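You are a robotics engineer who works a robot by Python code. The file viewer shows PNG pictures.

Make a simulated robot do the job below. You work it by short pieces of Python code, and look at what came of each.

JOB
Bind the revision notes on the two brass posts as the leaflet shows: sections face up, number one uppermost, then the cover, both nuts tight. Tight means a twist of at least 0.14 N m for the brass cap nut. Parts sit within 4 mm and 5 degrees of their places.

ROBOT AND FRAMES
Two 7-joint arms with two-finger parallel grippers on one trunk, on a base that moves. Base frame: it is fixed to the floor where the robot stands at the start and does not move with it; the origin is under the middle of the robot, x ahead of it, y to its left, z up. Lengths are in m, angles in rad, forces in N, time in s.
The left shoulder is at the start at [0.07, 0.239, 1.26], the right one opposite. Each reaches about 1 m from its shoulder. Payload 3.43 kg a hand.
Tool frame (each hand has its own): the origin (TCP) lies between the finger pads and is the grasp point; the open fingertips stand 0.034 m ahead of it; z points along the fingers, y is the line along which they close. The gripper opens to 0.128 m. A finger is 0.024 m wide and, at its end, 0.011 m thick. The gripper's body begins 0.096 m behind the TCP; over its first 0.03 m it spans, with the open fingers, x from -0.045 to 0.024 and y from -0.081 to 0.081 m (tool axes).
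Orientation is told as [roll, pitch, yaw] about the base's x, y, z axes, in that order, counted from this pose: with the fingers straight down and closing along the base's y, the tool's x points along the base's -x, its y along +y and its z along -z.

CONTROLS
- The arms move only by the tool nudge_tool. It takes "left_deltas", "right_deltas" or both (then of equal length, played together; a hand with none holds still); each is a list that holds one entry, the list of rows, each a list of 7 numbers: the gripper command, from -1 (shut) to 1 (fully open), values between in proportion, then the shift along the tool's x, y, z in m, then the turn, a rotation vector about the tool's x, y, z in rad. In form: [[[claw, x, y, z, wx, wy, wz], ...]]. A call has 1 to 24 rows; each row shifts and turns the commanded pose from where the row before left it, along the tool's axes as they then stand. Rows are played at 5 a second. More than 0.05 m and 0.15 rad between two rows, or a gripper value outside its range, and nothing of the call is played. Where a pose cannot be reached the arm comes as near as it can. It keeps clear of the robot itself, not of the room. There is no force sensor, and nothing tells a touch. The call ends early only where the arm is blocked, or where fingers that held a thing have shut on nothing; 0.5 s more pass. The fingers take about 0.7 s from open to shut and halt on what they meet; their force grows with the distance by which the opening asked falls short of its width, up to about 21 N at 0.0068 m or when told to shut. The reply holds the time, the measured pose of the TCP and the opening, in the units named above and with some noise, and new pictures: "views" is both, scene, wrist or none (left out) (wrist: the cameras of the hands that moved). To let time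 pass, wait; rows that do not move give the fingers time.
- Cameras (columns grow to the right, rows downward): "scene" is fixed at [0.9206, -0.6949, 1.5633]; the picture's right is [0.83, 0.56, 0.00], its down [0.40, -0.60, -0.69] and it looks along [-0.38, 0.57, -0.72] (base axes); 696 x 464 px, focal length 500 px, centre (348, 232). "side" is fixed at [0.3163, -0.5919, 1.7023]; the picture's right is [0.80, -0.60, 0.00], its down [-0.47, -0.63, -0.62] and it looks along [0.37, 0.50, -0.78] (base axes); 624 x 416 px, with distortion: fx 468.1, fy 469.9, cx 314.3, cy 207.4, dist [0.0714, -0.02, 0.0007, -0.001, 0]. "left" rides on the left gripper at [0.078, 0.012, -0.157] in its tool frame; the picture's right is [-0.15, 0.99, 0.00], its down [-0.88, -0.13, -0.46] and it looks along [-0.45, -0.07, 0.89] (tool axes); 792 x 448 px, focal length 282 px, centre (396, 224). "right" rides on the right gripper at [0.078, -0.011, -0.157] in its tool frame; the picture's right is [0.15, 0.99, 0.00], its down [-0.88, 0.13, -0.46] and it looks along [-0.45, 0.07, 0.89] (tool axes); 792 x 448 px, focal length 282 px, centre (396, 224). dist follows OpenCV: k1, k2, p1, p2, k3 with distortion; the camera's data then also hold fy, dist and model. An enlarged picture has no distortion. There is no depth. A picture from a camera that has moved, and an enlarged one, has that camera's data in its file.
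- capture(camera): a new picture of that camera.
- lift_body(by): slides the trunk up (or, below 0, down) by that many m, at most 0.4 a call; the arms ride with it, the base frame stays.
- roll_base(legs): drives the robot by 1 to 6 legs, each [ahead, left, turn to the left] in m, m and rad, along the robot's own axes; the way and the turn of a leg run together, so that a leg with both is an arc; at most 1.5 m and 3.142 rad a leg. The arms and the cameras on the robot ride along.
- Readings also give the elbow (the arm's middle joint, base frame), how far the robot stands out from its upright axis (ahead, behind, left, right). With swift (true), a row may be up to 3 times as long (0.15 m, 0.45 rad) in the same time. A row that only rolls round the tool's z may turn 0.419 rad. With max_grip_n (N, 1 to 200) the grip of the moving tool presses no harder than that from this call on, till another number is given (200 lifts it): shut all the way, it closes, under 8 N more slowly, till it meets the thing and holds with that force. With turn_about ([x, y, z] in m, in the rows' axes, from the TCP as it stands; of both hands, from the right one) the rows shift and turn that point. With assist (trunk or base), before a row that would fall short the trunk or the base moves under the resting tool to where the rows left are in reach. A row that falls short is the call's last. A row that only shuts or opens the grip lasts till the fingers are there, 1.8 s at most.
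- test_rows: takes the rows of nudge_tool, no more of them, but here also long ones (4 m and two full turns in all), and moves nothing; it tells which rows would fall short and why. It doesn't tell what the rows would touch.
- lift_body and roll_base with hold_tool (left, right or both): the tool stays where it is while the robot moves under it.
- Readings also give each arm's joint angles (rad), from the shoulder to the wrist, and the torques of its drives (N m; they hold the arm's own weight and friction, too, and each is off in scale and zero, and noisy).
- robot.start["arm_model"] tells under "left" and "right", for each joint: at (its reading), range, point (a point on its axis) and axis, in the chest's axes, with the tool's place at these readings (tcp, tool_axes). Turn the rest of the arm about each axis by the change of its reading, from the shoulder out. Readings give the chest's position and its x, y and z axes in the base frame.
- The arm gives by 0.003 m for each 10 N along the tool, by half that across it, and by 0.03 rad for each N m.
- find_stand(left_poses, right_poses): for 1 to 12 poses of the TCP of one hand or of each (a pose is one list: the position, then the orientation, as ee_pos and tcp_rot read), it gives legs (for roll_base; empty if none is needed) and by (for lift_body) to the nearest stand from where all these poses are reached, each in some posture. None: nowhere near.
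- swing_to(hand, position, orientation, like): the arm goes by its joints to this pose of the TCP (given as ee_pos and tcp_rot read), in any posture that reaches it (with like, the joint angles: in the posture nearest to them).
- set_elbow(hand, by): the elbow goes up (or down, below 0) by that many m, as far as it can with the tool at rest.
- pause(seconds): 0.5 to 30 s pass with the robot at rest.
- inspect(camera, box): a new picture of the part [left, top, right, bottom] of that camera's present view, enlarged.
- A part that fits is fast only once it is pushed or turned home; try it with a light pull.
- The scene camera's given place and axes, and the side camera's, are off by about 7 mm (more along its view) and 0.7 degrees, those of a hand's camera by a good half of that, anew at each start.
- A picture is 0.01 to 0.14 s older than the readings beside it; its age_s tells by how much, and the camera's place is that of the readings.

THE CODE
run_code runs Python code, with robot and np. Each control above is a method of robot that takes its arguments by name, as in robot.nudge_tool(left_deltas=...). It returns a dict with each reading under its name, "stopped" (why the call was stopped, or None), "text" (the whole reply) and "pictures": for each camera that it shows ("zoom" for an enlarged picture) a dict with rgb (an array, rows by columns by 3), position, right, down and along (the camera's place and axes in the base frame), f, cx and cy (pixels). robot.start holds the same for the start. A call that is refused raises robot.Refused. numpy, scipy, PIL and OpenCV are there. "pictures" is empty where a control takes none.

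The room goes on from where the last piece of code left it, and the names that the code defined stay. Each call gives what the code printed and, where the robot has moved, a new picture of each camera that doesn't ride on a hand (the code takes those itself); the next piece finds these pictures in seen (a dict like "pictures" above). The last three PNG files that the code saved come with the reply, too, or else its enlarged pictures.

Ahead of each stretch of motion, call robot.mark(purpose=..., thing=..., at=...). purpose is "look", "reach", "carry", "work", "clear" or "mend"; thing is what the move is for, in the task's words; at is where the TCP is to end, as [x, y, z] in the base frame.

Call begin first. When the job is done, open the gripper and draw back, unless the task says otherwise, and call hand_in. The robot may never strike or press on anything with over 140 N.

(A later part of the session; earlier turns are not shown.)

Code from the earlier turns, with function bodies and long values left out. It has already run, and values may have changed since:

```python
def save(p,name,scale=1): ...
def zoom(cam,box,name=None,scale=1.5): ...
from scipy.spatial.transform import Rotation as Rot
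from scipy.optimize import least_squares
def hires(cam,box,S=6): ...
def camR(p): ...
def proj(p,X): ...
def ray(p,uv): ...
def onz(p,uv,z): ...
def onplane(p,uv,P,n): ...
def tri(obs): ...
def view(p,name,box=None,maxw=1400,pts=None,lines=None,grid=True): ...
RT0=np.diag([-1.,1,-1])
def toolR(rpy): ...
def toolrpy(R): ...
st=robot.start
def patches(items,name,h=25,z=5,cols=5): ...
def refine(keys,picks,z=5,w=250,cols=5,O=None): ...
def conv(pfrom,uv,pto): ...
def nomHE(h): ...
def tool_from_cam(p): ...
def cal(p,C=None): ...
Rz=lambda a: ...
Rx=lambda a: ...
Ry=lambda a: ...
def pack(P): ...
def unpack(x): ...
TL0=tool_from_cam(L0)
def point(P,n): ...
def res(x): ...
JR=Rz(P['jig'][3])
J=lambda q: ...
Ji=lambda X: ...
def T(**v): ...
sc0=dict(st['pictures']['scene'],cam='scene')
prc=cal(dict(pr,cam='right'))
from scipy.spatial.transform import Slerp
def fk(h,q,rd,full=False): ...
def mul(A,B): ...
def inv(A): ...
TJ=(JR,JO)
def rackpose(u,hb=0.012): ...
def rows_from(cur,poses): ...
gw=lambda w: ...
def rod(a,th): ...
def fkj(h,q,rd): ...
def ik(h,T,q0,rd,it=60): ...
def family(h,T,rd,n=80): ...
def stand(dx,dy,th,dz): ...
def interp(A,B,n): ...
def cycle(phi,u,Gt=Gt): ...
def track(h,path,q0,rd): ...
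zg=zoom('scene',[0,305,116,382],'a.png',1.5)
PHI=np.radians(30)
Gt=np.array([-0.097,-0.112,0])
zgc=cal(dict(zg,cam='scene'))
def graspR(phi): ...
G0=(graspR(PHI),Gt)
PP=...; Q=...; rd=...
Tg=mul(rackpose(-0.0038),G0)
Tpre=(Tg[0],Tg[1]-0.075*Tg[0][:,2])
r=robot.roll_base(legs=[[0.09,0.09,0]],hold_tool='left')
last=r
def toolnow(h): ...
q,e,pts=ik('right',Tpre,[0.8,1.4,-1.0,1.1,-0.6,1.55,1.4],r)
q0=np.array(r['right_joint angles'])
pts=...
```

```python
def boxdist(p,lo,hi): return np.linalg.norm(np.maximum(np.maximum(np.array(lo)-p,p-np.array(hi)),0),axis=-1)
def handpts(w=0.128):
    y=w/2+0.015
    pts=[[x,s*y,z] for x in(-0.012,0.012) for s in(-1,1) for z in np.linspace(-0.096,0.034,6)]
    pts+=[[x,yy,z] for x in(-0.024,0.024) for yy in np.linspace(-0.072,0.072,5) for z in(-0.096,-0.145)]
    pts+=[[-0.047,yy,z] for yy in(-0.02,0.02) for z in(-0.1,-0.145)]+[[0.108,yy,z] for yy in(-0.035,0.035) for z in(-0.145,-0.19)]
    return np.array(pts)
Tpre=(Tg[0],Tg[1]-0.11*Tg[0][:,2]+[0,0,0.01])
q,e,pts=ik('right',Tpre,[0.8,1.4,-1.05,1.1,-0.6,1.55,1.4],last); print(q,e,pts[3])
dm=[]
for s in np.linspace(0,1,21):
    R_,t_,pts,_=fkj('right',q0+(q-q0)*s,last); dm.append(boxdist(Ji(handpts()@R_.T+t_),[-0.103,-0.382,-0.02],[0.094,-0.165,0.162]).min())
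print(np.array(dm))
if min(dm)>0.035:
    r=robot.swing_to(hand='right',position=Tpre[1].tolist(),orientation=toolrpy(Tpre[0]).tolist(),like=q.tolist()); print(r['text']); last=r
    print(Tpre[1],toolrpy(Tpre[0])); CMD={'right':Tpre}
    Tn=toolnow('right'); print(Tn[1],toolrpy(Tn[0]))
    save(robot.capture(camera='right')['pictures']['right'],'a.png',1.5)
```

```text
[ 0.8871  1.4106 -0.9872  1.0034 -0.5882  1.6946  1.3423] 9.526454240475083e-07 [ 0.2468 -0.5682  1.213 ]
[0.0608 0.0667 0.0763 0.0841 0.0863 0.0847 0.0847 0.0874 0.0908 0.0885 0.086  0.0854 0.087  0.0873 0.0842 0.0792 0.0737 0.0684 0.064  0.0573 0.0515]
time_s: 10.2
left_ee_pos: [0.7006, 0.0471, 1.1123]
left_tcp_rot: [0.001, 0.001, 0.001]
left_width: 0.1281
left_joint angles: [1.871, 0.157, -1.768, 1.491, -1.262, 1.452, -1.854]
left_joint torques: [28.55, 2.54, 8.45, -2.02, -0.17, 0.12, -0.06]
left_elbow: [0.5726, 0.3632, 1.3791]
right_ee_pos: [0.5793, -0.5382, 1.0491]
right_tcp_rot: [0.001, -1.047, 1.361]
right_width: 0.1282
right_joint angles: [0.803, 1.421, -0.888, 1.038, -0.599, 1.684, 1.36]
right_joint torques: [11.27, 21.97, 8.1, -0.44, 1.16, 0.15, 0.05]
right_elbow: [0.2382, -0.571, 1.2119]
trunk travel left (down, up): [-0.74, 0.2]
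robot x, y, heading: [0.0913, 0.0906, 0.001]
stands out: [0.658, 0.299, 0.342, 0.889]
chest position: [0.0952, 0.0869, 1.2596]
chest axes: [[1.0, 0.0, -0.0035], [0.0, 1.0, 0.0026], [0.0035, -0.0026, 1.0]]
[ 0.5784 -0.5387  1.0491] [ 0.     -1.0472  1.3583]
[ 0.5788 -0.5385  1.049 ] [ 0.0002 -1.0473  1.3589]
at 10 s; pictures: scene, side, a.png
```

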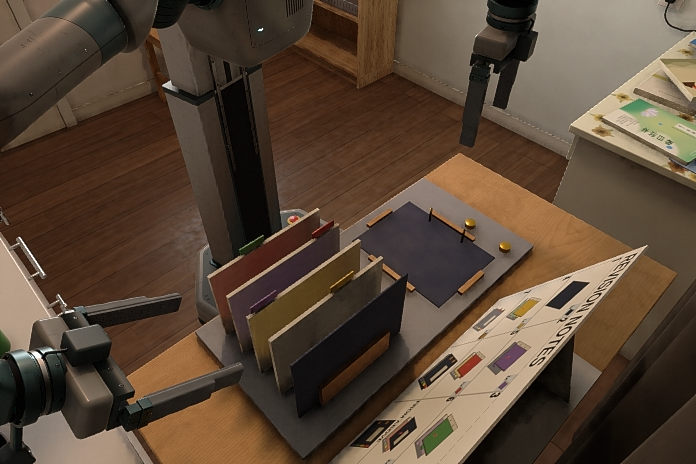

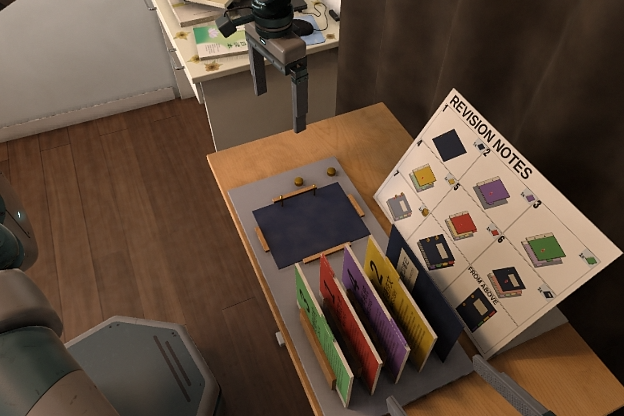

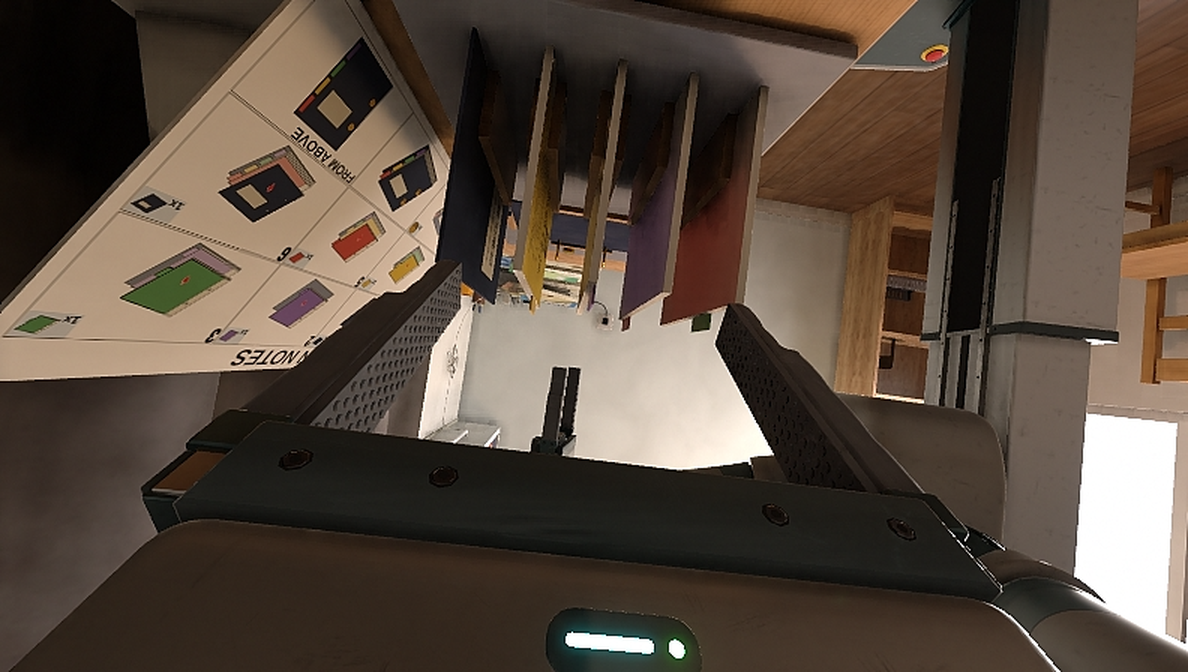

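```python
def boxlines(T_,lo,hi):
    c=np.array([[x,y,z] for x in(lo[0],hi[0]) for y in(lo[1],hi[1]) for z in(lo[2],hi[2])])@T_[0].T+T_[1]
    return [c[[i,j]] for i in range(8) for j in range(i+1,8) if bin(i^j).count('1')==1]
SECU=dict(gr=-0.1,re=-0.052,pu=-0.0038,ye=0.0442,co=0.0924)
R1=hires('right',[280,10,540,240]); c=cal(R1)
Ls=[]
for k,u in SECU.items(): Ls+=boxlines(rackpose(u),[-0.105,-0.136,-0.003],[0.105,0.012,0.003])
view(R1,'a.png',lines=[proj(c,L) for L in Ls])
S1=hires('scene',[140,280,256,400]); c=cal(S1)
fp=np.array([[sx*0.0117,sy*0.0649,0.034] for sx in(-1,1) for sy in(-1,1)])
view(S1,'b.png',pts=proj(c,fp@Tpre[0].T+Tpre[1]))
Tp=mul(mul(TJ,(np.eye(3),np.array([0,0.068,0.047]))),G0)
up=lambda T,d:(T[0],T[1]+[0,0,d]); back=lambda T,d:(T[0],T[1]-d*T[0][:,2])
poses=[(*back(Tg,0.06),0),(*Tg,0),(*up(Tg,0.18),0),(*up(Tp,0.06),0),(*up(Tp,-0.025),0),(*back(up(Tp,-0.025),0.07),0)]
print(robot.test_rows(right_deltas=[rows_from(CMD['right'],poses)])['text'])
```

```text
every row is in reach
at 10 s; pictures: scene, side, a.png, b.png
```

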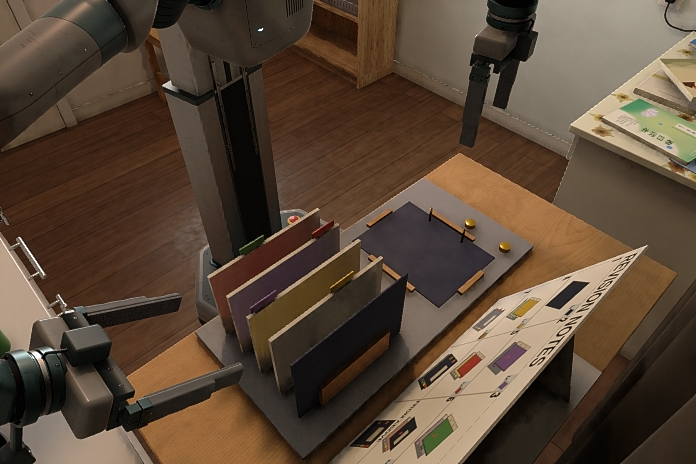

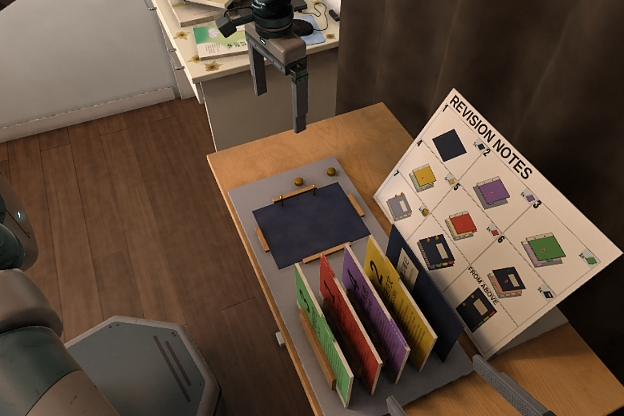

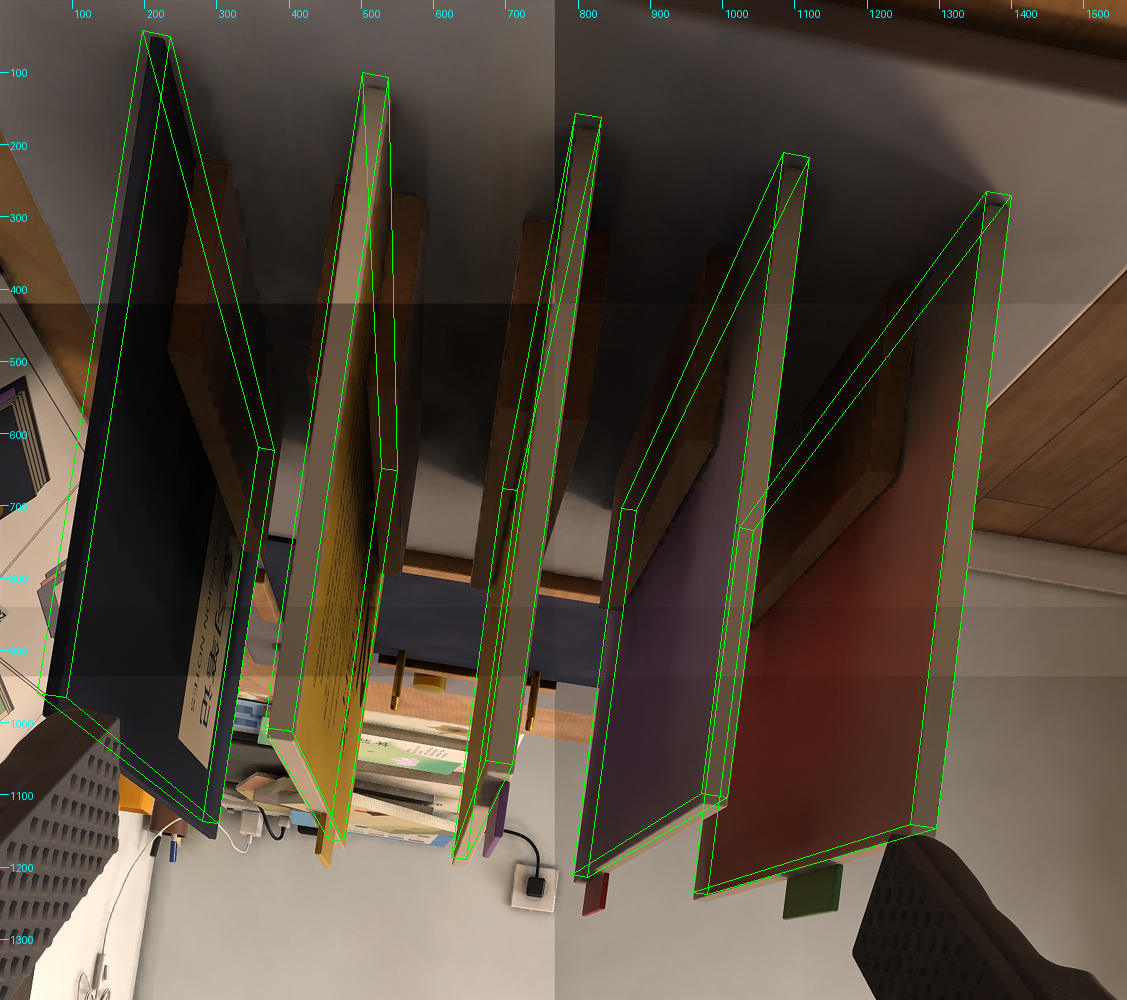

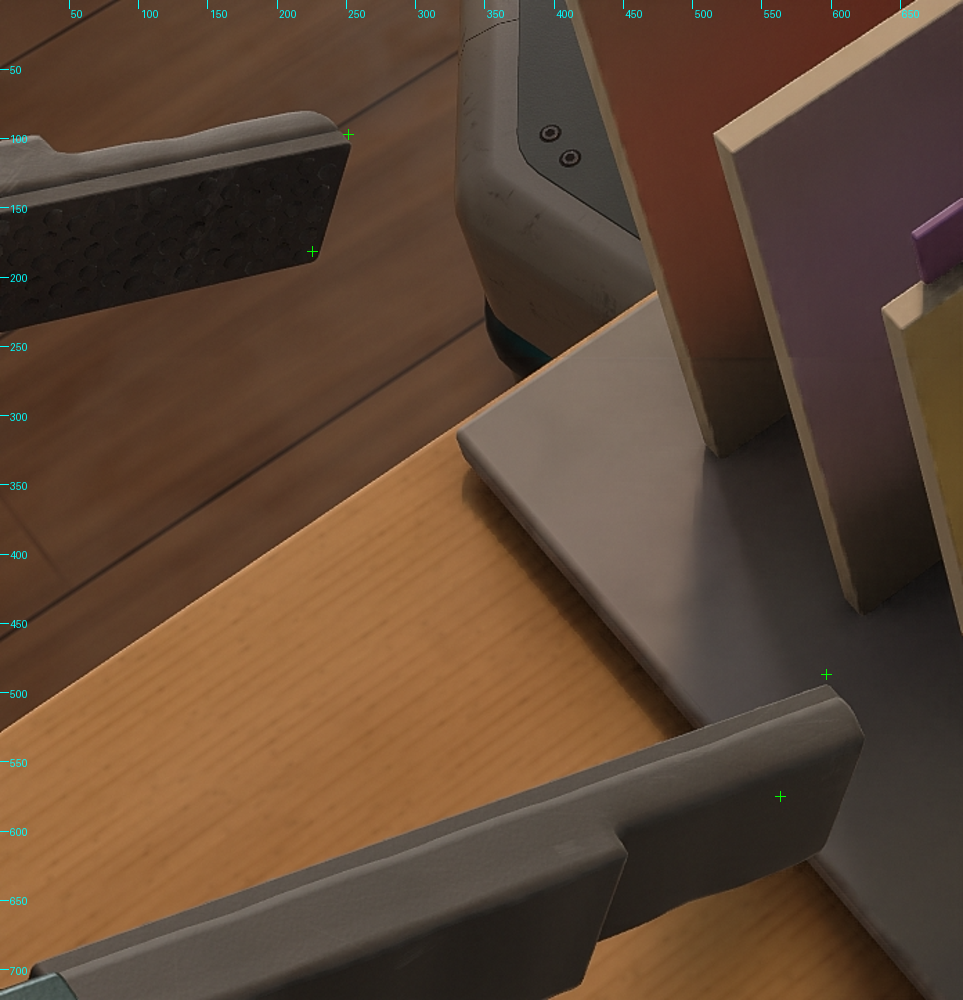

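```python
OFF={'right':np.array([0,0,0.002]),'left':np.zeros(3)}
LOG=[]
def report(h,r):
    Tm=(toolR(r[h+'_tcp_rot']),np.array(r[h+'_ee_pos'])); C=CMD[h]
    print('t',r['time_s'],'stopped',r['stopped'],'w',r[h+'_width'],'dpos mm(jig)',((Tm[1]-C[1])@JR*1000).round(1),'drot mrad',(Rot.from_matrix(Tm[0]@C[0].T).as_rotvec()@JR*1000).round(1))
    print('  q',r[h+'_joint angles'],'tau',r[h+'_joint torques'],'elbow',r[h+'_elbow'],'chest',r['chest position'])
def play(h,poses,**kw):
    global last
    rows=rows_from(CMD[h],poses); a=np.array(rows)
    r=robot.nudge_tool(**{h+'_deltas':[rows]},**kw); CMD[h]=poses[-1][:2]; last=r; LOG.append((h,CMD[h],r)); report(h,r)
    if r['stopped'] or 'short' in r['text']: print(r['text'])
    return r
def W(T,h='right'): return (T[0],T[1]+OFF[h])
Tg=W(mul(rackpose(SECU['pu']),G0))
g=gw(0.034)
A=back(Tg,0.058)
poses=[(A[0],Tpre[1]+(A[1]-Tpre[1])*s,g) for s in (0.1,0.28,0.5,0.74,1)]+[(*back(Tg,d),g) for d in (0.04,0.022,0.008,0)]
r=play('right',poses)
S1=hires('scene',[180,260,296,360]); view(S1,'a.png',maxw=900)
save(robot.capture(camera='right')['pictures']['right'],'b.png',1.5)
```

```text
t 12.6 stopped None w 0.0342 dpos mm(jig) [-0.4  1.1  1. ] drot mrad [0.8 3.5 3.7]
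  q [0.726, 1.415, -0.995, 1.318, -0.539, 1.36, 1.363] tau [11.4, 21.53, 8.37, -0.85, 1.2, 0.24, -0.07] elbow [0.2374, -0.5718, 1.2033] chest [0.0959, 0.0857, 1.262]
at 13 s; pictures: scene, side, a.png, b.png
```

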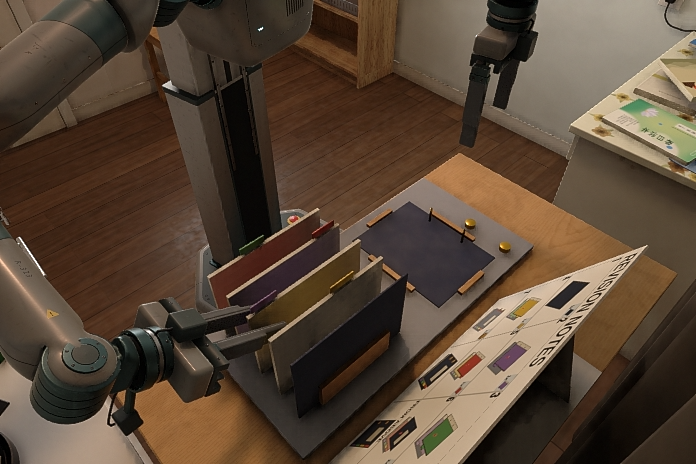

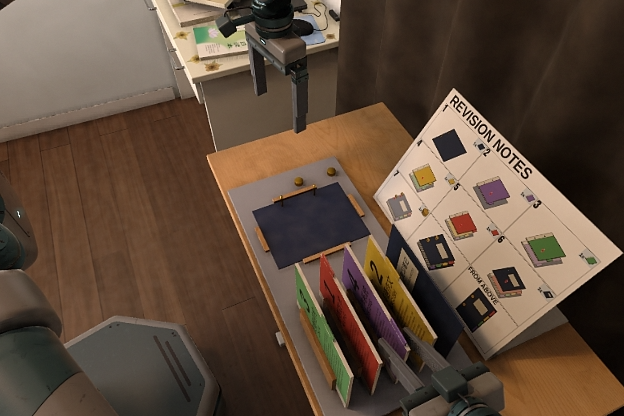

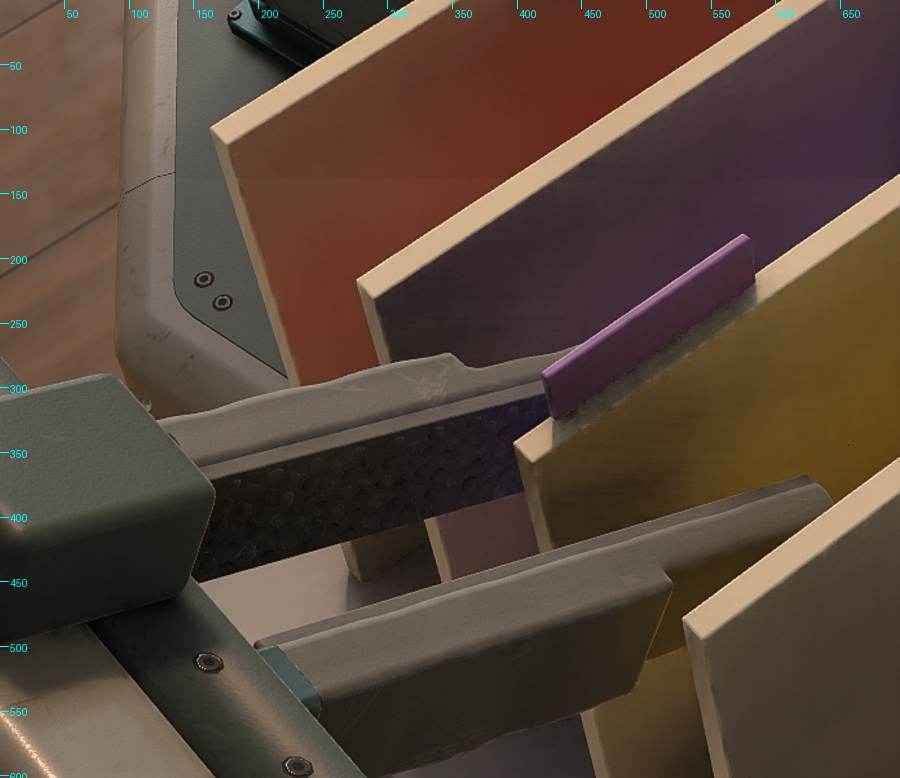

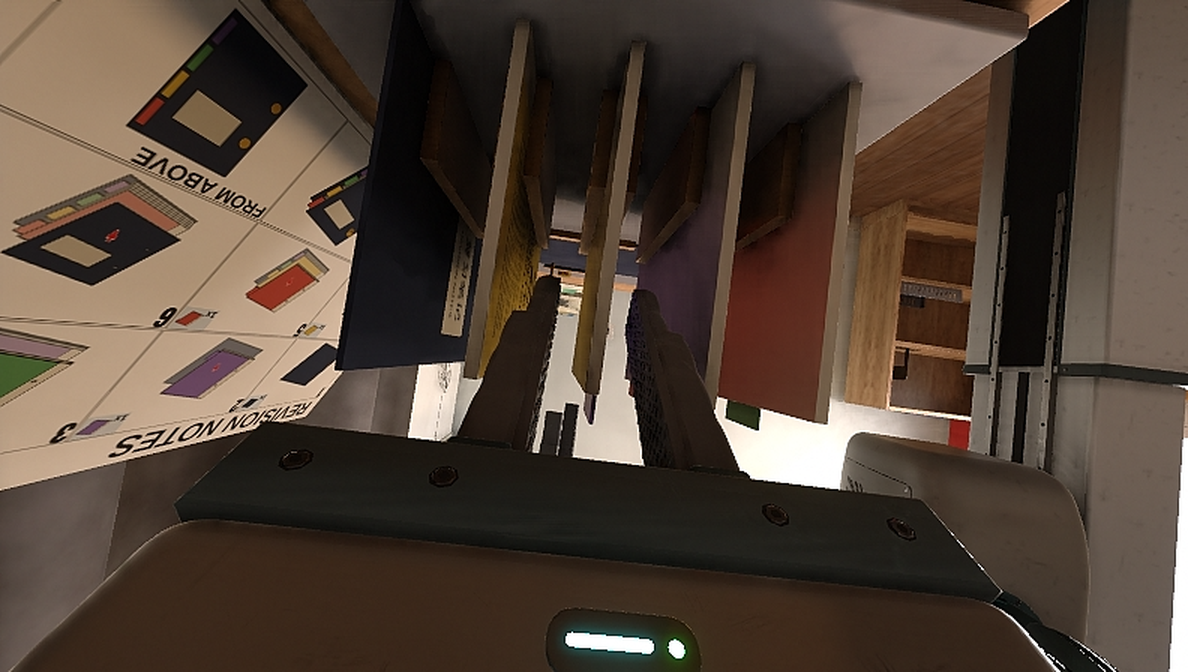

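```python
from scipy.ndimage import gaussian_filter1d
def smoothpath(keys,blend=0.025,vmax=0.04,wmax=0.125,acc=0.35,dec=0.25,v0=0.0,slow=None):
    """keys: poses; corners rounded; returns row poses and the key parameter of each"""
    ds=0.002; k=vmax/wmax; Pp=[keys[0][1]]; Qq=[Rot.from_matrix(keys[0][0]).as_quat()]; U=[0.]
    for i,(A,B) in enumerate(zip(keys[:-1],keys[1:])):
        L=max(np.linalg.norm(B[1]-A[1]),k*Rot.from_matrix(A[0].T@B[0]).magnitude()); n=max(2,int(round(L/ds)))
        for j,(R_,t_) in enumerate(interp(A,B,n)):
            qq=Rot.from_matrix(R_).as_quat(); Qq.append(qq*np.sign(qq@Qq[-1])); Pp.append(t_); U.append(i+(j+1)/n)
    X=np.c_[Pp,Qq]; sg=blend/ds; m=min(int(4*sg)+1,len(X)-1)
    if blend>0:
        Xp=np.vstack([2*X[0]-X[m:0:-1],X,2*X[-1]-X[-2:-m-2:-1]]); X=gaussian_filter1d(Xp,sg,axis=0,radius=m)[m:-m]
    Rr=Rot.from_quat(X[:,3:]); U=np.array(U)
    d=np.maximum(np.linalg.norm(np.diff(X[:,:3],axis=0),axis=1)/vmax,(Rr[:-1].inv()*Rr[1:]).magnitude()/wmax)+1e-9
    s=np.r_[0,np.cumsum(d)]; sf=np.linspace(0,s[-1],2000); sm=(sf[1:]+sf[:-1])/2
    v=np.minimum(1,np.minimum(np.sqrt(v0**2+2*acc*sm),np.sqrt(2*dec*(s[-1]-sm))))
    if slow is not None: v=np.minimum(v,slow(np.interp(sm,s,U)))
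    tt=np.r_[0,np.cumsum(np.diff(sf)/v)]; n=int(np.ceil(tt[-1])); ss=np.interp(np.linspace(0,tt[-1],n+1)[1:],tt,sf)
    sl=Slerp(s,Rr); out=[(sl(min(x,s[-1])).as_matrix(),np.array([np.interp(x,s,X[:,i]) for i in range(3)])) for x in ss]
    out[-1]=keys[-1]
    return out,np.interp(ss,s,U)
INRACK=['gr','re','ye','co']
secpts=np.array([[a,b,0] for a in np.linspace(-0.108,0.108,19) for b in np.linspace(-0.152,0.015,15)])
def clear(poses,held=True,w=0.006,G=None,ignore=()):
    G=G0 if G is None else G; out=[]
    prev=poses[0]
    TLh=CMD.get('left',TL0)
    for T_ in poses:
        d=np.full(4,9.)
        for Tq in interp(prev[:2],T_[:2],3):
            pts=handpts(w)@Tq[0].T+Tq[1]; rad=np.zeros(len(pts))
            wr=np.array([[0,0,-0.17],[0,0,-0.236]])@Tq[0].T+Tq[1]; pts=np.vstack([pts,wr]); rad=np.r_[rad,0.045,0.07]
            if held: Ts=mul(Tq,inv(G)); pts=np.vstack([pts,secpts@Ts[0].T+Ts[1]]); rad=np.r_[rad,np.full(len(secpts),0.003)]
            pj=Ji(pts)
            dr=min([(boxdist(pj,[SECU[k]-0.003,-0.382,-0.02],[SECU[k]+0.003,-0.165,0.162 if k!='co' else 0.149])-rad).min() for k in INRACK if k not in ignore]+[9])
            pl_=(pts-TLh[1])@TLh[0]; dl=min((boxdist(pl_,[-0.012,-0.08,-0.1],[0.012,0.08,0.034])-rad).min(),(boxdist(pl_,[-0.05,-0.08,-0.3],[0.11,0.08,-0.096])-rad).min())
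            lf=np.c_[(pj[:,[0,2]]-[0.167,-0.01])@np.array([[0.866,0.5],[-0.5,0.866]]),pj[:,1]]; df=(boxdist(lf,[0,0,-0.407],[0.1,0.302,0.016])-rad).min()
            dd=(boxdist(pj,[-0.112,-0.345,-0.02],[0.104,-0.203,0.057])-rad).min()
            d=np.minimum(d,[dr,dd,dl,df])
        out.append(np.r_[Ji(T_[1]),d]); prev=T_
    return np.array(out)
def JT(R,uvw): return (R,J(uvw))
def slerp(A,B,s): return Slerp([0,1],Rot.from_matrix([A,B]))(s).as_matrix()
Th=W(mul(mul(TJ,(np.eye(3),np.array([0,0.068,0.053]))),G0))
K=[up(Tg,0.175),JT(slerp(Tg[0],Th[0],0.08),[-0.012,-0.36,0.315]),JT(slerp(Tg[0],Th[0],0.85),[-0.125,-0.2,0.245]),JT(Th[0],[-0.125,-0.11,0.19]),JT(Th[0],[-0.1,-0.05,0.1]),Th]
ps,U=smoothpath(K); np.set_printoptions(precision=3); print(len(ps)); print(clear(ps))
ps,U=smoothpath([Tg,up(Tg,0.18)],acc=0.2,dec=0.35)
robot.mark(purpose='reach',thing='section four (purple)',at=Tg[1].round(4).tolist())
r=play('right',[(*Tg,-1)])
robot.mark(purpose='carry',thing='section four (purple)',at=up(Th,-0.03)[1].round(4).tolist())
if r['right_width']>0.002: r=play('right',[(*p,-1) for p in ps])
```

```text
24
[[-0.005 -0.369  0.3    0.04   0.114  0.211  0.238]
 [-0.009 -0.364  0.306  0.034  0.116  0.205  0.241]
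 [-0.015 -0.356  0.311  0.026  0.122  0.189  0.248]
 [-0.023 -0.344  0.308  0.019  0.124  0.171  0.256]
 [-0.032 -0.332  0.303  0.017  0.122  0.155  0.26 ]
 [-0.041 -0.319  0.297  0.02   0.121  0.141  0.263]
 [-0.05  -0.307  0.292  0.017  0.121  0.128  0.264]
 [-0.058 -0.295  0.286  0.017  0.122  0.118  0.263]
 [-0.067 -0.282  0.281  0.02   0.124  0.11   0.261]
 [-0.076 -0.27   0.276  0.027  0.127  0.104  0.258]
 [-0.084 -0.257  0.27   0.034  0.133  0.1    0.254]
 [-0.093 -0.245  0.265  0.036  0.134  0.097  0.246]
 [-0.102 -0.233  0.259  0.039  0.129  0.096  0.238]
 [-0.111 -0.22   0.254  0.043  0.129  0.096  0.231]
 [-0.119 -0.207  0.248  0.048  0.13   0.096  0.223]
 [-0.124 -0.185  0.236  0.055  0.125  0.087  0.212]
 [-0.125 -0.152  0.216  0.039  0.113  0.065  0.194]
 [-0.124 -0.119  0.193  0.03   0.102  0.046  0.175]
 [-0.118 -0.093  0.164  0.023  0.093  0.045  0.153]
 [-0.109 -0.071  0.131  0.036  0.091  0.06   0.129]
 [-0.102 -0.055  0.101  0.056  0.082  0.091  0.108]
 [-0.099 -0.048  0.076  0.065  0.081  0.119  0.093]
 [-0.097 -0.045  0.061  0.065  0.082  0.141  0.084]
 [-0.097 -0.044  0.055  0.065  0.083  0.153  0.081]]
t 13.1 stopped None w 0.0056 dpos mm(jig) [-0.8  1.6  1.2] drot mrad [1.8 5.5 2.2]
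  q [0.726, 1.415, -0.995, 1.319, -0.539, 1.361, 1.367] tau [12.82, 20.61, 9.83, -0.92, 1.1, 0.14, 0.01] elbow [0.2378, -0.57, 1.2044] chest [0.0958, 0.0857, 1.262]
t 15.4 stopped None w 0.0056 dpos mm(jig) [-2.1 -0.2 -2. ] drot mrad [-0.2  1.   1.4]
  q [0.956, 1.494, -0.824, 1.412, -0.6, 1.538, 1.731] tau [12.43, 16.1, 10.32, -1.33, 1.59, -0.07, -0.07] elbow [0.2217, -0.5748, 1.2472] chest [0.096, 0.0856, 1.262]
at 15 s; pictures: scene, side
```

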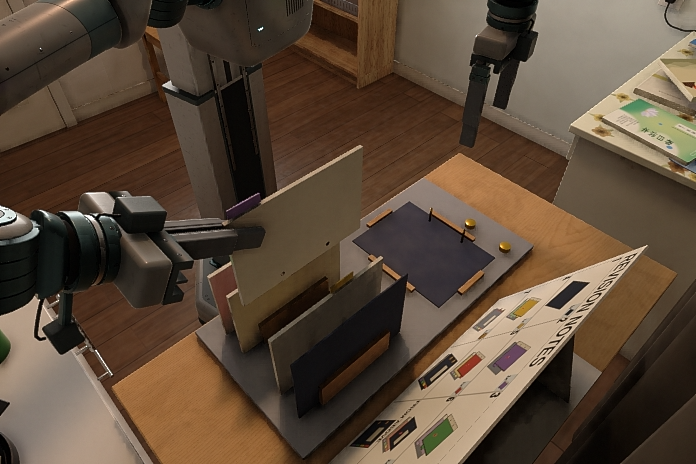

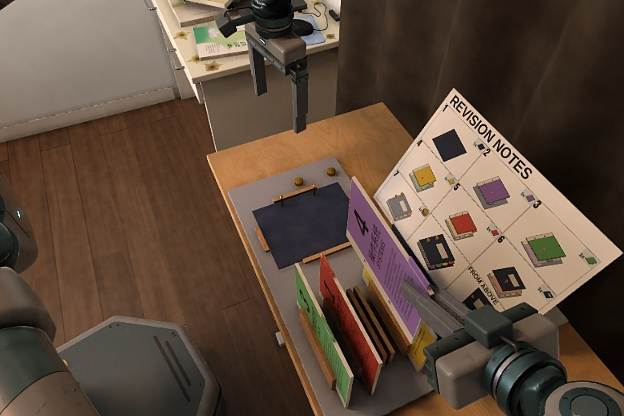

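```python
S1=hires('scene',[215,135,375,315]); D1=hires('side',[335,165,440,350])
Ts=mul((CMD['right'][0],CMD['right'][1]-OFF['right']),inv(G0))
def circ(T_,c,r,n=24): return (np.array(c)+r*np.array([[np.cos(a),np.sin(a),0] for a in np.linspace(0,2*np.pi,n+1)]))@T_[0].T+T_[1]
def seclines(Ts): return boxlines(Ts,[-0.105,-0.136,-0.003],[0.105,0.012,0.003])+[circ(Ts,[a,0,n],0.004) for a in(-0.04,0.04) for n in(-0.003,)]
print(view(S1,'a.png',lines=[proj(cal(S1),L) for L in seclines(Ts)]))
print(view(D1,'b.png',lines=[proj(cal(D1),L) for L in seclines(Ts)]))
hp=np.array([[-0.04,0,-0.003],[0.04,0,-0.003]])@Ts[0].T+Ts[1]
patches([(S1,proj(cal(S1),p),'h') for p in hp],'c.png',h=30,z=8,cols=2)
```

```text
0.9242144177449169
0.9049773755656109
at 15 s; pictures: a.png, b.png, c.png
```

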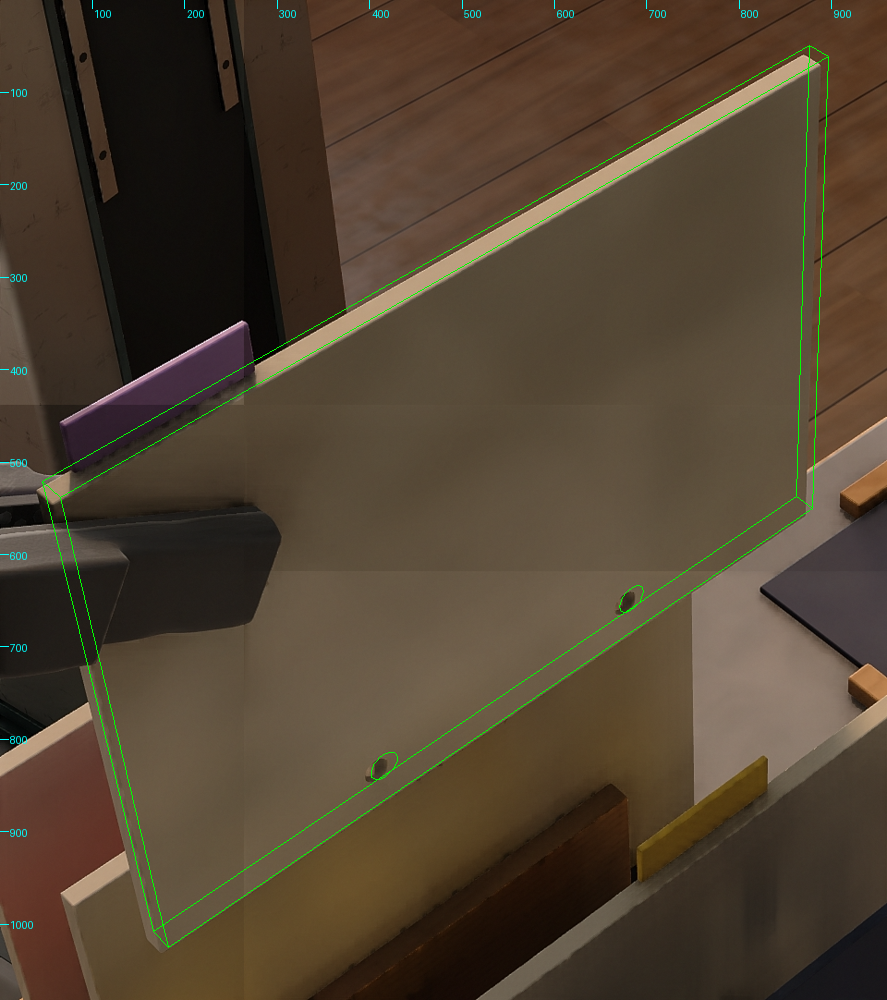

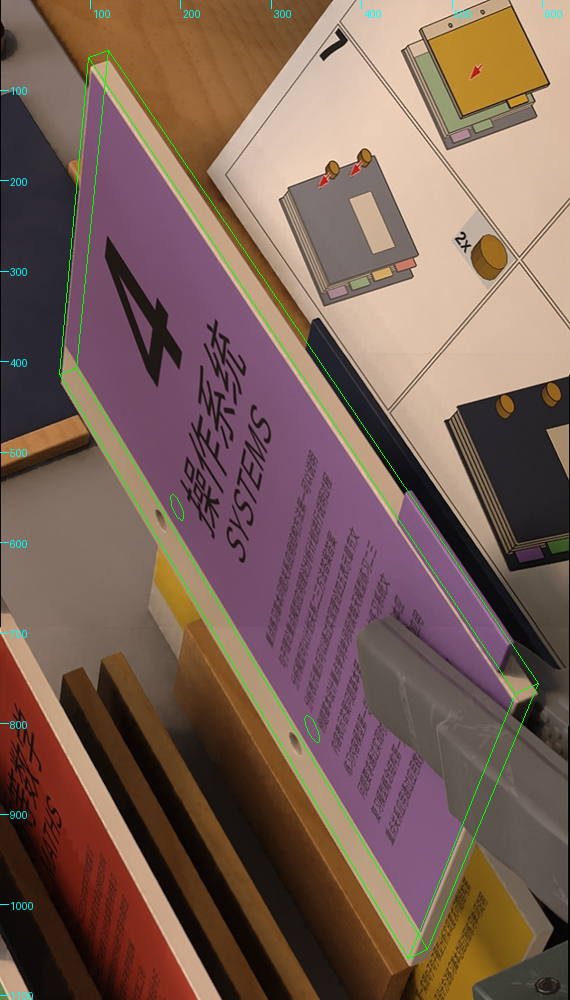

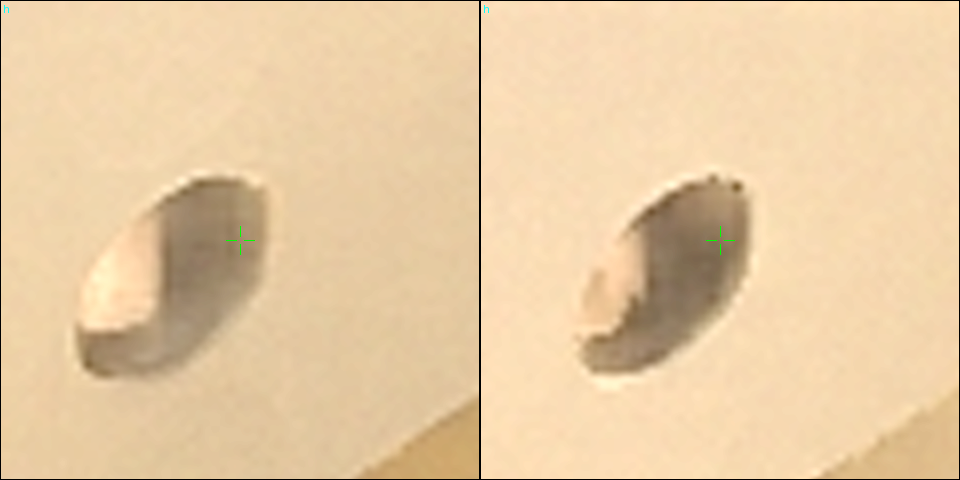

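```python
K=[CMD['right'],JT(slerp(Tg[0],Th[0],0.1),[-0.014,-0.358,0.322]),JT(slerp(Tg[0],Th[0],0.85),[-0.13,-0.2,0.25]),JT(Th[0],[-0.13,-0.105,0.19]),JT(Th[0],[-0.102,-0.05,0.1]),Th]
ps,U=smoothpath(K,wmax=0.132); print(len(ps)); print(clear(ps)[:,3:].min(0))
poses=[(*p,-1) for p in ps]
tx=robot.test_rows(right_deltas=[rows_from(CMD['right'],poses)])['text']; print(tx)
if tx.startswith('every'):
    r=play('right',poses)
    save(robot.capture(camera='left')['pictures']['left'],'a.png',1.5); save(robot.capture(camera='right')['pictures']['right'],'b.png',1.5)
```

```text
24
[0.024 0.082 0.041 0.081]
right hand would fall short: row 16, 17, 18 (row 16: joint 4 at its end (1 is at the shoulder); short by 0.033 m and 0.122 rad; another posture of the arm reaches the last pose; with assist the robot looks for a place from which the rows are in reach)
at 15 s; pictures: scene, side
```

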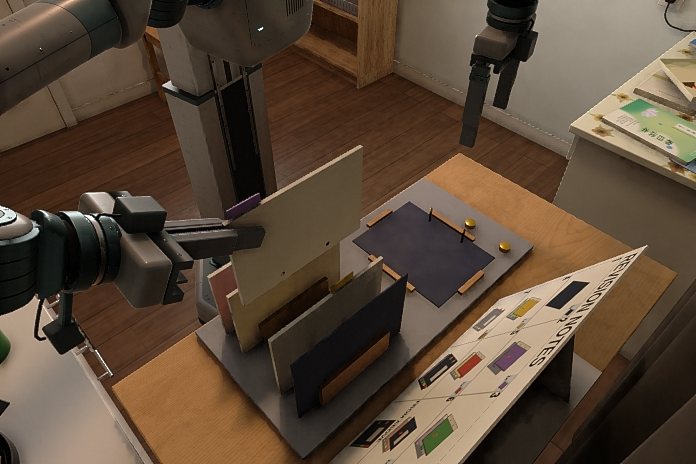

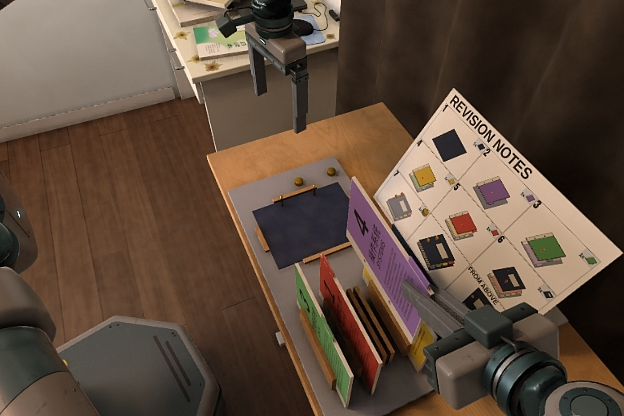

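```python
from scipy.special import comb
def fastclear(Rs,ts,held,w,G,rack,stackh=None):
    loc=np.vstack([handpts(w),[[0,0,-0.17],[0,0,-0.236]]]); rad=np.r_[np.zeros(len(loc)-2),0.045,0.07]
    if held: Gi=inv(G); loc=np.vstack([loc,secpts@Gi[0].T+Gi[1]]); rad=np.r_[rad,np.full(len(secpts),0.003)]
    pts=np.einsum('nij,kj->nki',Rs,loc)+ts[:,None]; pj=Ji(pts); TLh=CMD.get('left',TL0)
    out=[]
    if rack:
        us=[SECU[k] for k in rack]; out.append((boxdist(pj,[min(us)-0.003,-0.382,-0.02],[max(us)+0.003,-0.165,0.162])-rad).min(1))
    else: out.append(np.ones(len(ts)))
    out.append((boxdist(pj,[-0.112,-0.345,-0.02],[0.104,-0.203,0.057])-rad).min(1))
    pl_=(pts-TLh[1])@TLh[0]; out.append(np.minimum((boxdist(pl_,[-0.012,-0.08,-0.1],[0.012,0.08,0.034])-rad).min(1),(boxdist(pl_,[-0.05,-0.08,-0.3],[0.11,0.08,-0.096])-rad).min(1)))
    lf=np.concatenate([(pj[...,[0,2]]-[0.167,-0.01])@np.array([[0.866,0.5],[-0.5,0.866]]),pj[...,1:2]],-1); out.append((boxdist(lf,[0,0,-0.407],[0.1,0.302,0.016])-rad).min(1))
    out.append((boxdist(pj,[-0.15,-0.56,-0.06],[0.4,0.31,-0.003])-rad).min(1))
    return np.array(out).T
def bez(C,s):
    n=len(C)-1; B=np.array([comb(n,i)*s**i*(1-s)**(n-i) for i in range(n+1)]).T; return B@C
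def optpath(A,B,dA,dB,init,held=True,w=0.006,G=None,rack=None,marg=(0.03,0.03,0.05,0.04,0.015),N=41):
    """Bezier in position and rotation; leaves A along dA, arrives at B along dB"""
    G=G0 if G is None else G; rack=INRACK if rack is None else rack
    s=np.linspace(0,1,N); rv=Rot.from_matrix(A[0].T@B[0]).as_rotvec(); m=len(init)
    sh=fkj('right',last['right_joint angles'],last)[2][1]
    def build(x,s=s):
        Cp=np.vstack([A[1],A[1]+dA,x[:3*m].reshape(m,3),B[1]-dB,B[1]]); Cr=np.vstack([0*rv,0*rv,x[3*m:].reshape(m,3),rv,rv])
        return A[0]@Rot.from_rotvec(bez(Cr,s)).as_matrix(),bez(Cp,s)
    c0=fastclear(np.array([A[0],B[0]]),np.array([A[1],B[1]]),held,w,G,rack)
    need=np.minimum(np.array(marg)[None],np.minimum(c0[0][None]+0.12*s[:,None],c0[1][None]+0.12*(1-s[:,None])))
    def f(x):
        Rs,ts=build(x); wr=ts-0.236*Rs[:,:,2]; dw=np.linalg.norm(wr-sh,axis=1); Rr=Rot.from_matrix(Rs)
        c=fastclear(Rs,ts,held,w,G,rack)
        return np.r_[np.diff(ts,axis=0).ravel(),0.3*(Rr[:-1].inv()*Rr[1:]).as_rotvec().ravel(),4*np.diff(ts,2,axis=0).ravel(),3*np.maximum(need-c,0).ravel(),3*np.maximum(0.36-dw,0),3*np.maximum(dw-0.75,0)]
    x0=np.r_[np.array([J(p) for p in init]).ravel(),np.array([rv*(i+1)/(m+1) for i in range(m)]).ravel()]
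    x=least_squares(f,x0,max_nfev=60,x_scale=0.05).x
    Rs,ts=build(x); wr=ts-0.236*Rs[:,:,2]; dw=np.linalg.norm(wr-sh,axis=1)
    print('clear',fastclear(Rs,ts,held,w,G,rack)[3:-3].min(0),'wrist dist',dw.min(),dw.max())
    return list(zip(Rs,ts))
K=optpath(CMD['right'],Th,np.array([0,0,0.02]),np.array([0,0,-0.05]),[[-0.05,-0.27,0.35],[-0.09,-0.15,0.3],[-0.1,-0.06,0.2]])
ps,U=smoothpath(K,blend=0,wmax=0.135); print(len(ps))
Q,E,PP=track('right',ps,last['right_joint angles'],last); np.set_printoptions(precision=2); print(np.c_[Q,PP[:,3]]); np.set_printoptions(precision=3); print(clear(ps))
poses=[(*p,-1) for p in ps]
tx=robot.test_rows(right_deltas=[rows_from(CMD['right'],poses[:24])])['text']; print(tx)
```

```text
clear [0.021 0.056 0.047 0.105 0.022] wrist dist 0.35875849962661216 0.6317531310813795
21
[[ 0.95  1.49 -0.82  1.41 -0.58  1.52  1.74  0.22 -0.58  1.25]
 [ 0.91  1.55 -0.84  1.47 -0.48  1.43  1.72  0.2  -0.58  1.26]
 [ 0.85  1.63 -0.89  1.57 -0.32  1.29  1.67  0.17 -0.58  1.28]
 [ 0.81  1.71 -0.97  1.69 -0.13  1.15  1.59  0.15 -0.58  1.3 ]
 [ 0.8   1.77 -1.07  1.8   0.05  1.04  1.51  0.13 -0.58  1.31]
 [ 0.81  1.81 -1.17  1.91  0.21  0.95  1.42  0.12 -0.58  1.32]
 [ 0.84  1.82 -1.29  2.02  0.39  0.88  1.29  0.11 -0.57  1.32]
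 [ 0.87  1.82 -1.43  2.13  0.58  0.82  1.12  0.11 -0.58  1.31]
 [ 0.91  1.78 -1.59  2.22  0.81  0.81  0.86  0.12 -0.58  1.3 ]
 [ 0.93  1.7  -1.74  2.3   1.05  0.86  0.55  0.14 -0.58  1.27]
 [ 0.9   1.58 -1.84  2.34  1.25  0.98  0.28  0.18 -0.58  1.24]
 [ 0.85  1.43 -1.9   2.37  1.39  1.14  0.07  0.22 -0.57  1.19]
 [ 0.79  1.28 -1.91  2.37  1.51  1.28 -0.04  0.26 -0.55  1.15]
 [ 0.75  1.16 -1.9   2.36  1.6   1.38 -0.08  0.29 -0.53  1.11]
 [ 0.73  1.07 -1.88  2.35  1.7   1.42 -0.05  0.31 -0.51  1.08]
 [ 0.72  1.02 -1.87  2.34  1.79  1.42  0.02  0.32 -0.5   1.07]
 [ 0.72  0.99 -1.86  2.33  1.87  1.4   0.11  0.33 -0.49  1.06]
 [ 0.73  0.98 -1.86  2.31  1.93  1.35  0.2   0.33 -0.49  1.06]
 [ 0.74  0.98 -1.86  2.3   1.97  1.31  0.28  0.33 -0.49  1.06]
 [ 0.74  0.97 -1.86  2.27  1.99  1.28  0.33  0.33 -0.49  1.06]
 [ 0.73  0.97 -1.86  2.26  1.98  1.27  0.35  0.33 -0.49  1.06]]
[[-0.006 -0.368  0.308  0.043  0.121  0.21   0.242]
 [-0.014 -0.361  0.313  0.039  0.123  0.198  0.244]
 [-0.026 -0.348  0.318  0.032  0.128  0.177  0.253]
 [-0.041 -0.333  0.32   0.03   0.133  0.156  0.265]
 [-0.057 -0.316  0.319  0.031  0.136  0.137  0.277]
 [-0.073 -0.298  0.314  0.034  0.137  0.119  0.289]
 [-0.089 -0.278  0.304  0.03   0.135  0.102  0.298]
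 [-0.104 -0.255  0.289  0.029  0.127  0.085  0.303]
 [-0.117 -0.231  0.27   0.03   0.117  0.071  0.301]
 [-0.125 -0.207  0.249  0.028  0.111  0.061  0.291]
 [-0.13  -0.182  0.227  0.031  0.089  0.058  0.275]
 [-0.131 -0.158  0.205  0.032  0.07   0.058  0.255]
 [-0.129 -0.133  0.183  0.028  0.061  0.054  0.23 ]
 [-0.125 -0.11   0.161  0.027  0.057  0.047  0.201]
 [-0.119 -0.091  0.14   0.025  0.055  0.047  0.173]
 [-0.113 -0.076  0.121  0.035  0.064  0.057  0.148]
 [-0.108 -0.063  0.103  0.041  0.078  0.079  0.127]
 [-0.103 -0.053  0.086  0.051  0.082  0.103  0.108]
 [-0.099 -0.048  0.072  0.063  0.083  0.125  0.094]
 [-0.097 -0.045  0.061  0.065  0.083  0.141  0.085]
 [-0.097 -0.044  0.055  0.065  0.084  0.153  0.081]]
every row is in reach
at 15 s; pictures: scene, side
```

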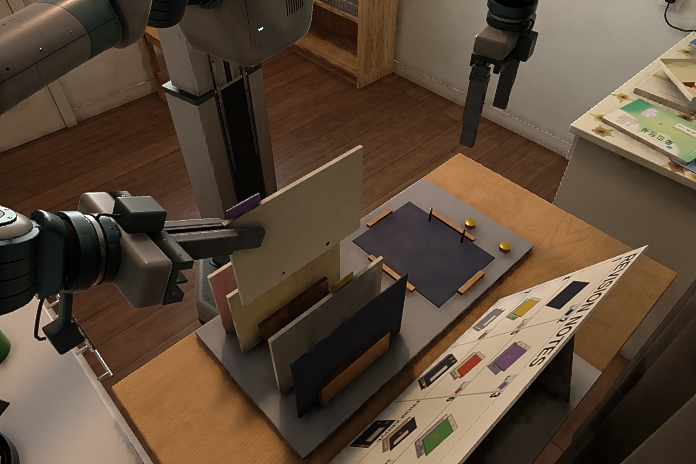

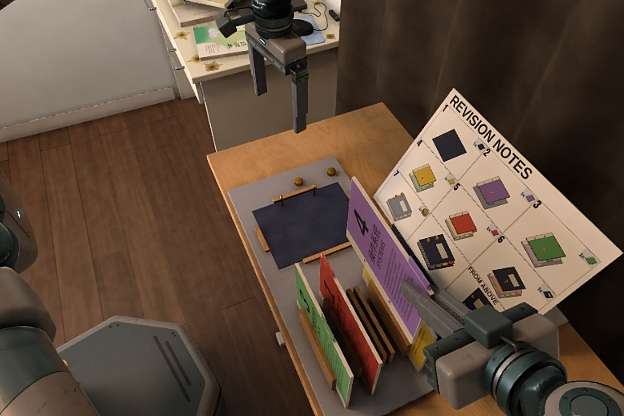

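```python
ps,U=smoothpath(K,blend=0,wmax=0.118); print(len(ps))
poses=[(*p,-1) for p in ps]
r=play('right',poses)
save(robot.capture(camera='left')['pictures']['left'],'a.png',1.5); save(robot.capture(camera='right')['pictures']['right'],'b.png',1.5)
```

```text
24
t 20.7 stopped None w 0.0056 dpos mm(jig) [-1.5 -1.6  1.6] drot mrad [-0.5  2.9  2.7]
  q [0.726, 0.977, -1.852, 2.281, 1.979, 1.272, 0.337] tau [11.66, 10.42, 6.13, 5.7, -1.22, 0.52, 0.01] elbow [0.3288, -0.491, 1.0546] chest [0.0957, 0.0877, 1.2606]
at 21 s; pictures: scene, side, a.png, b.png
```

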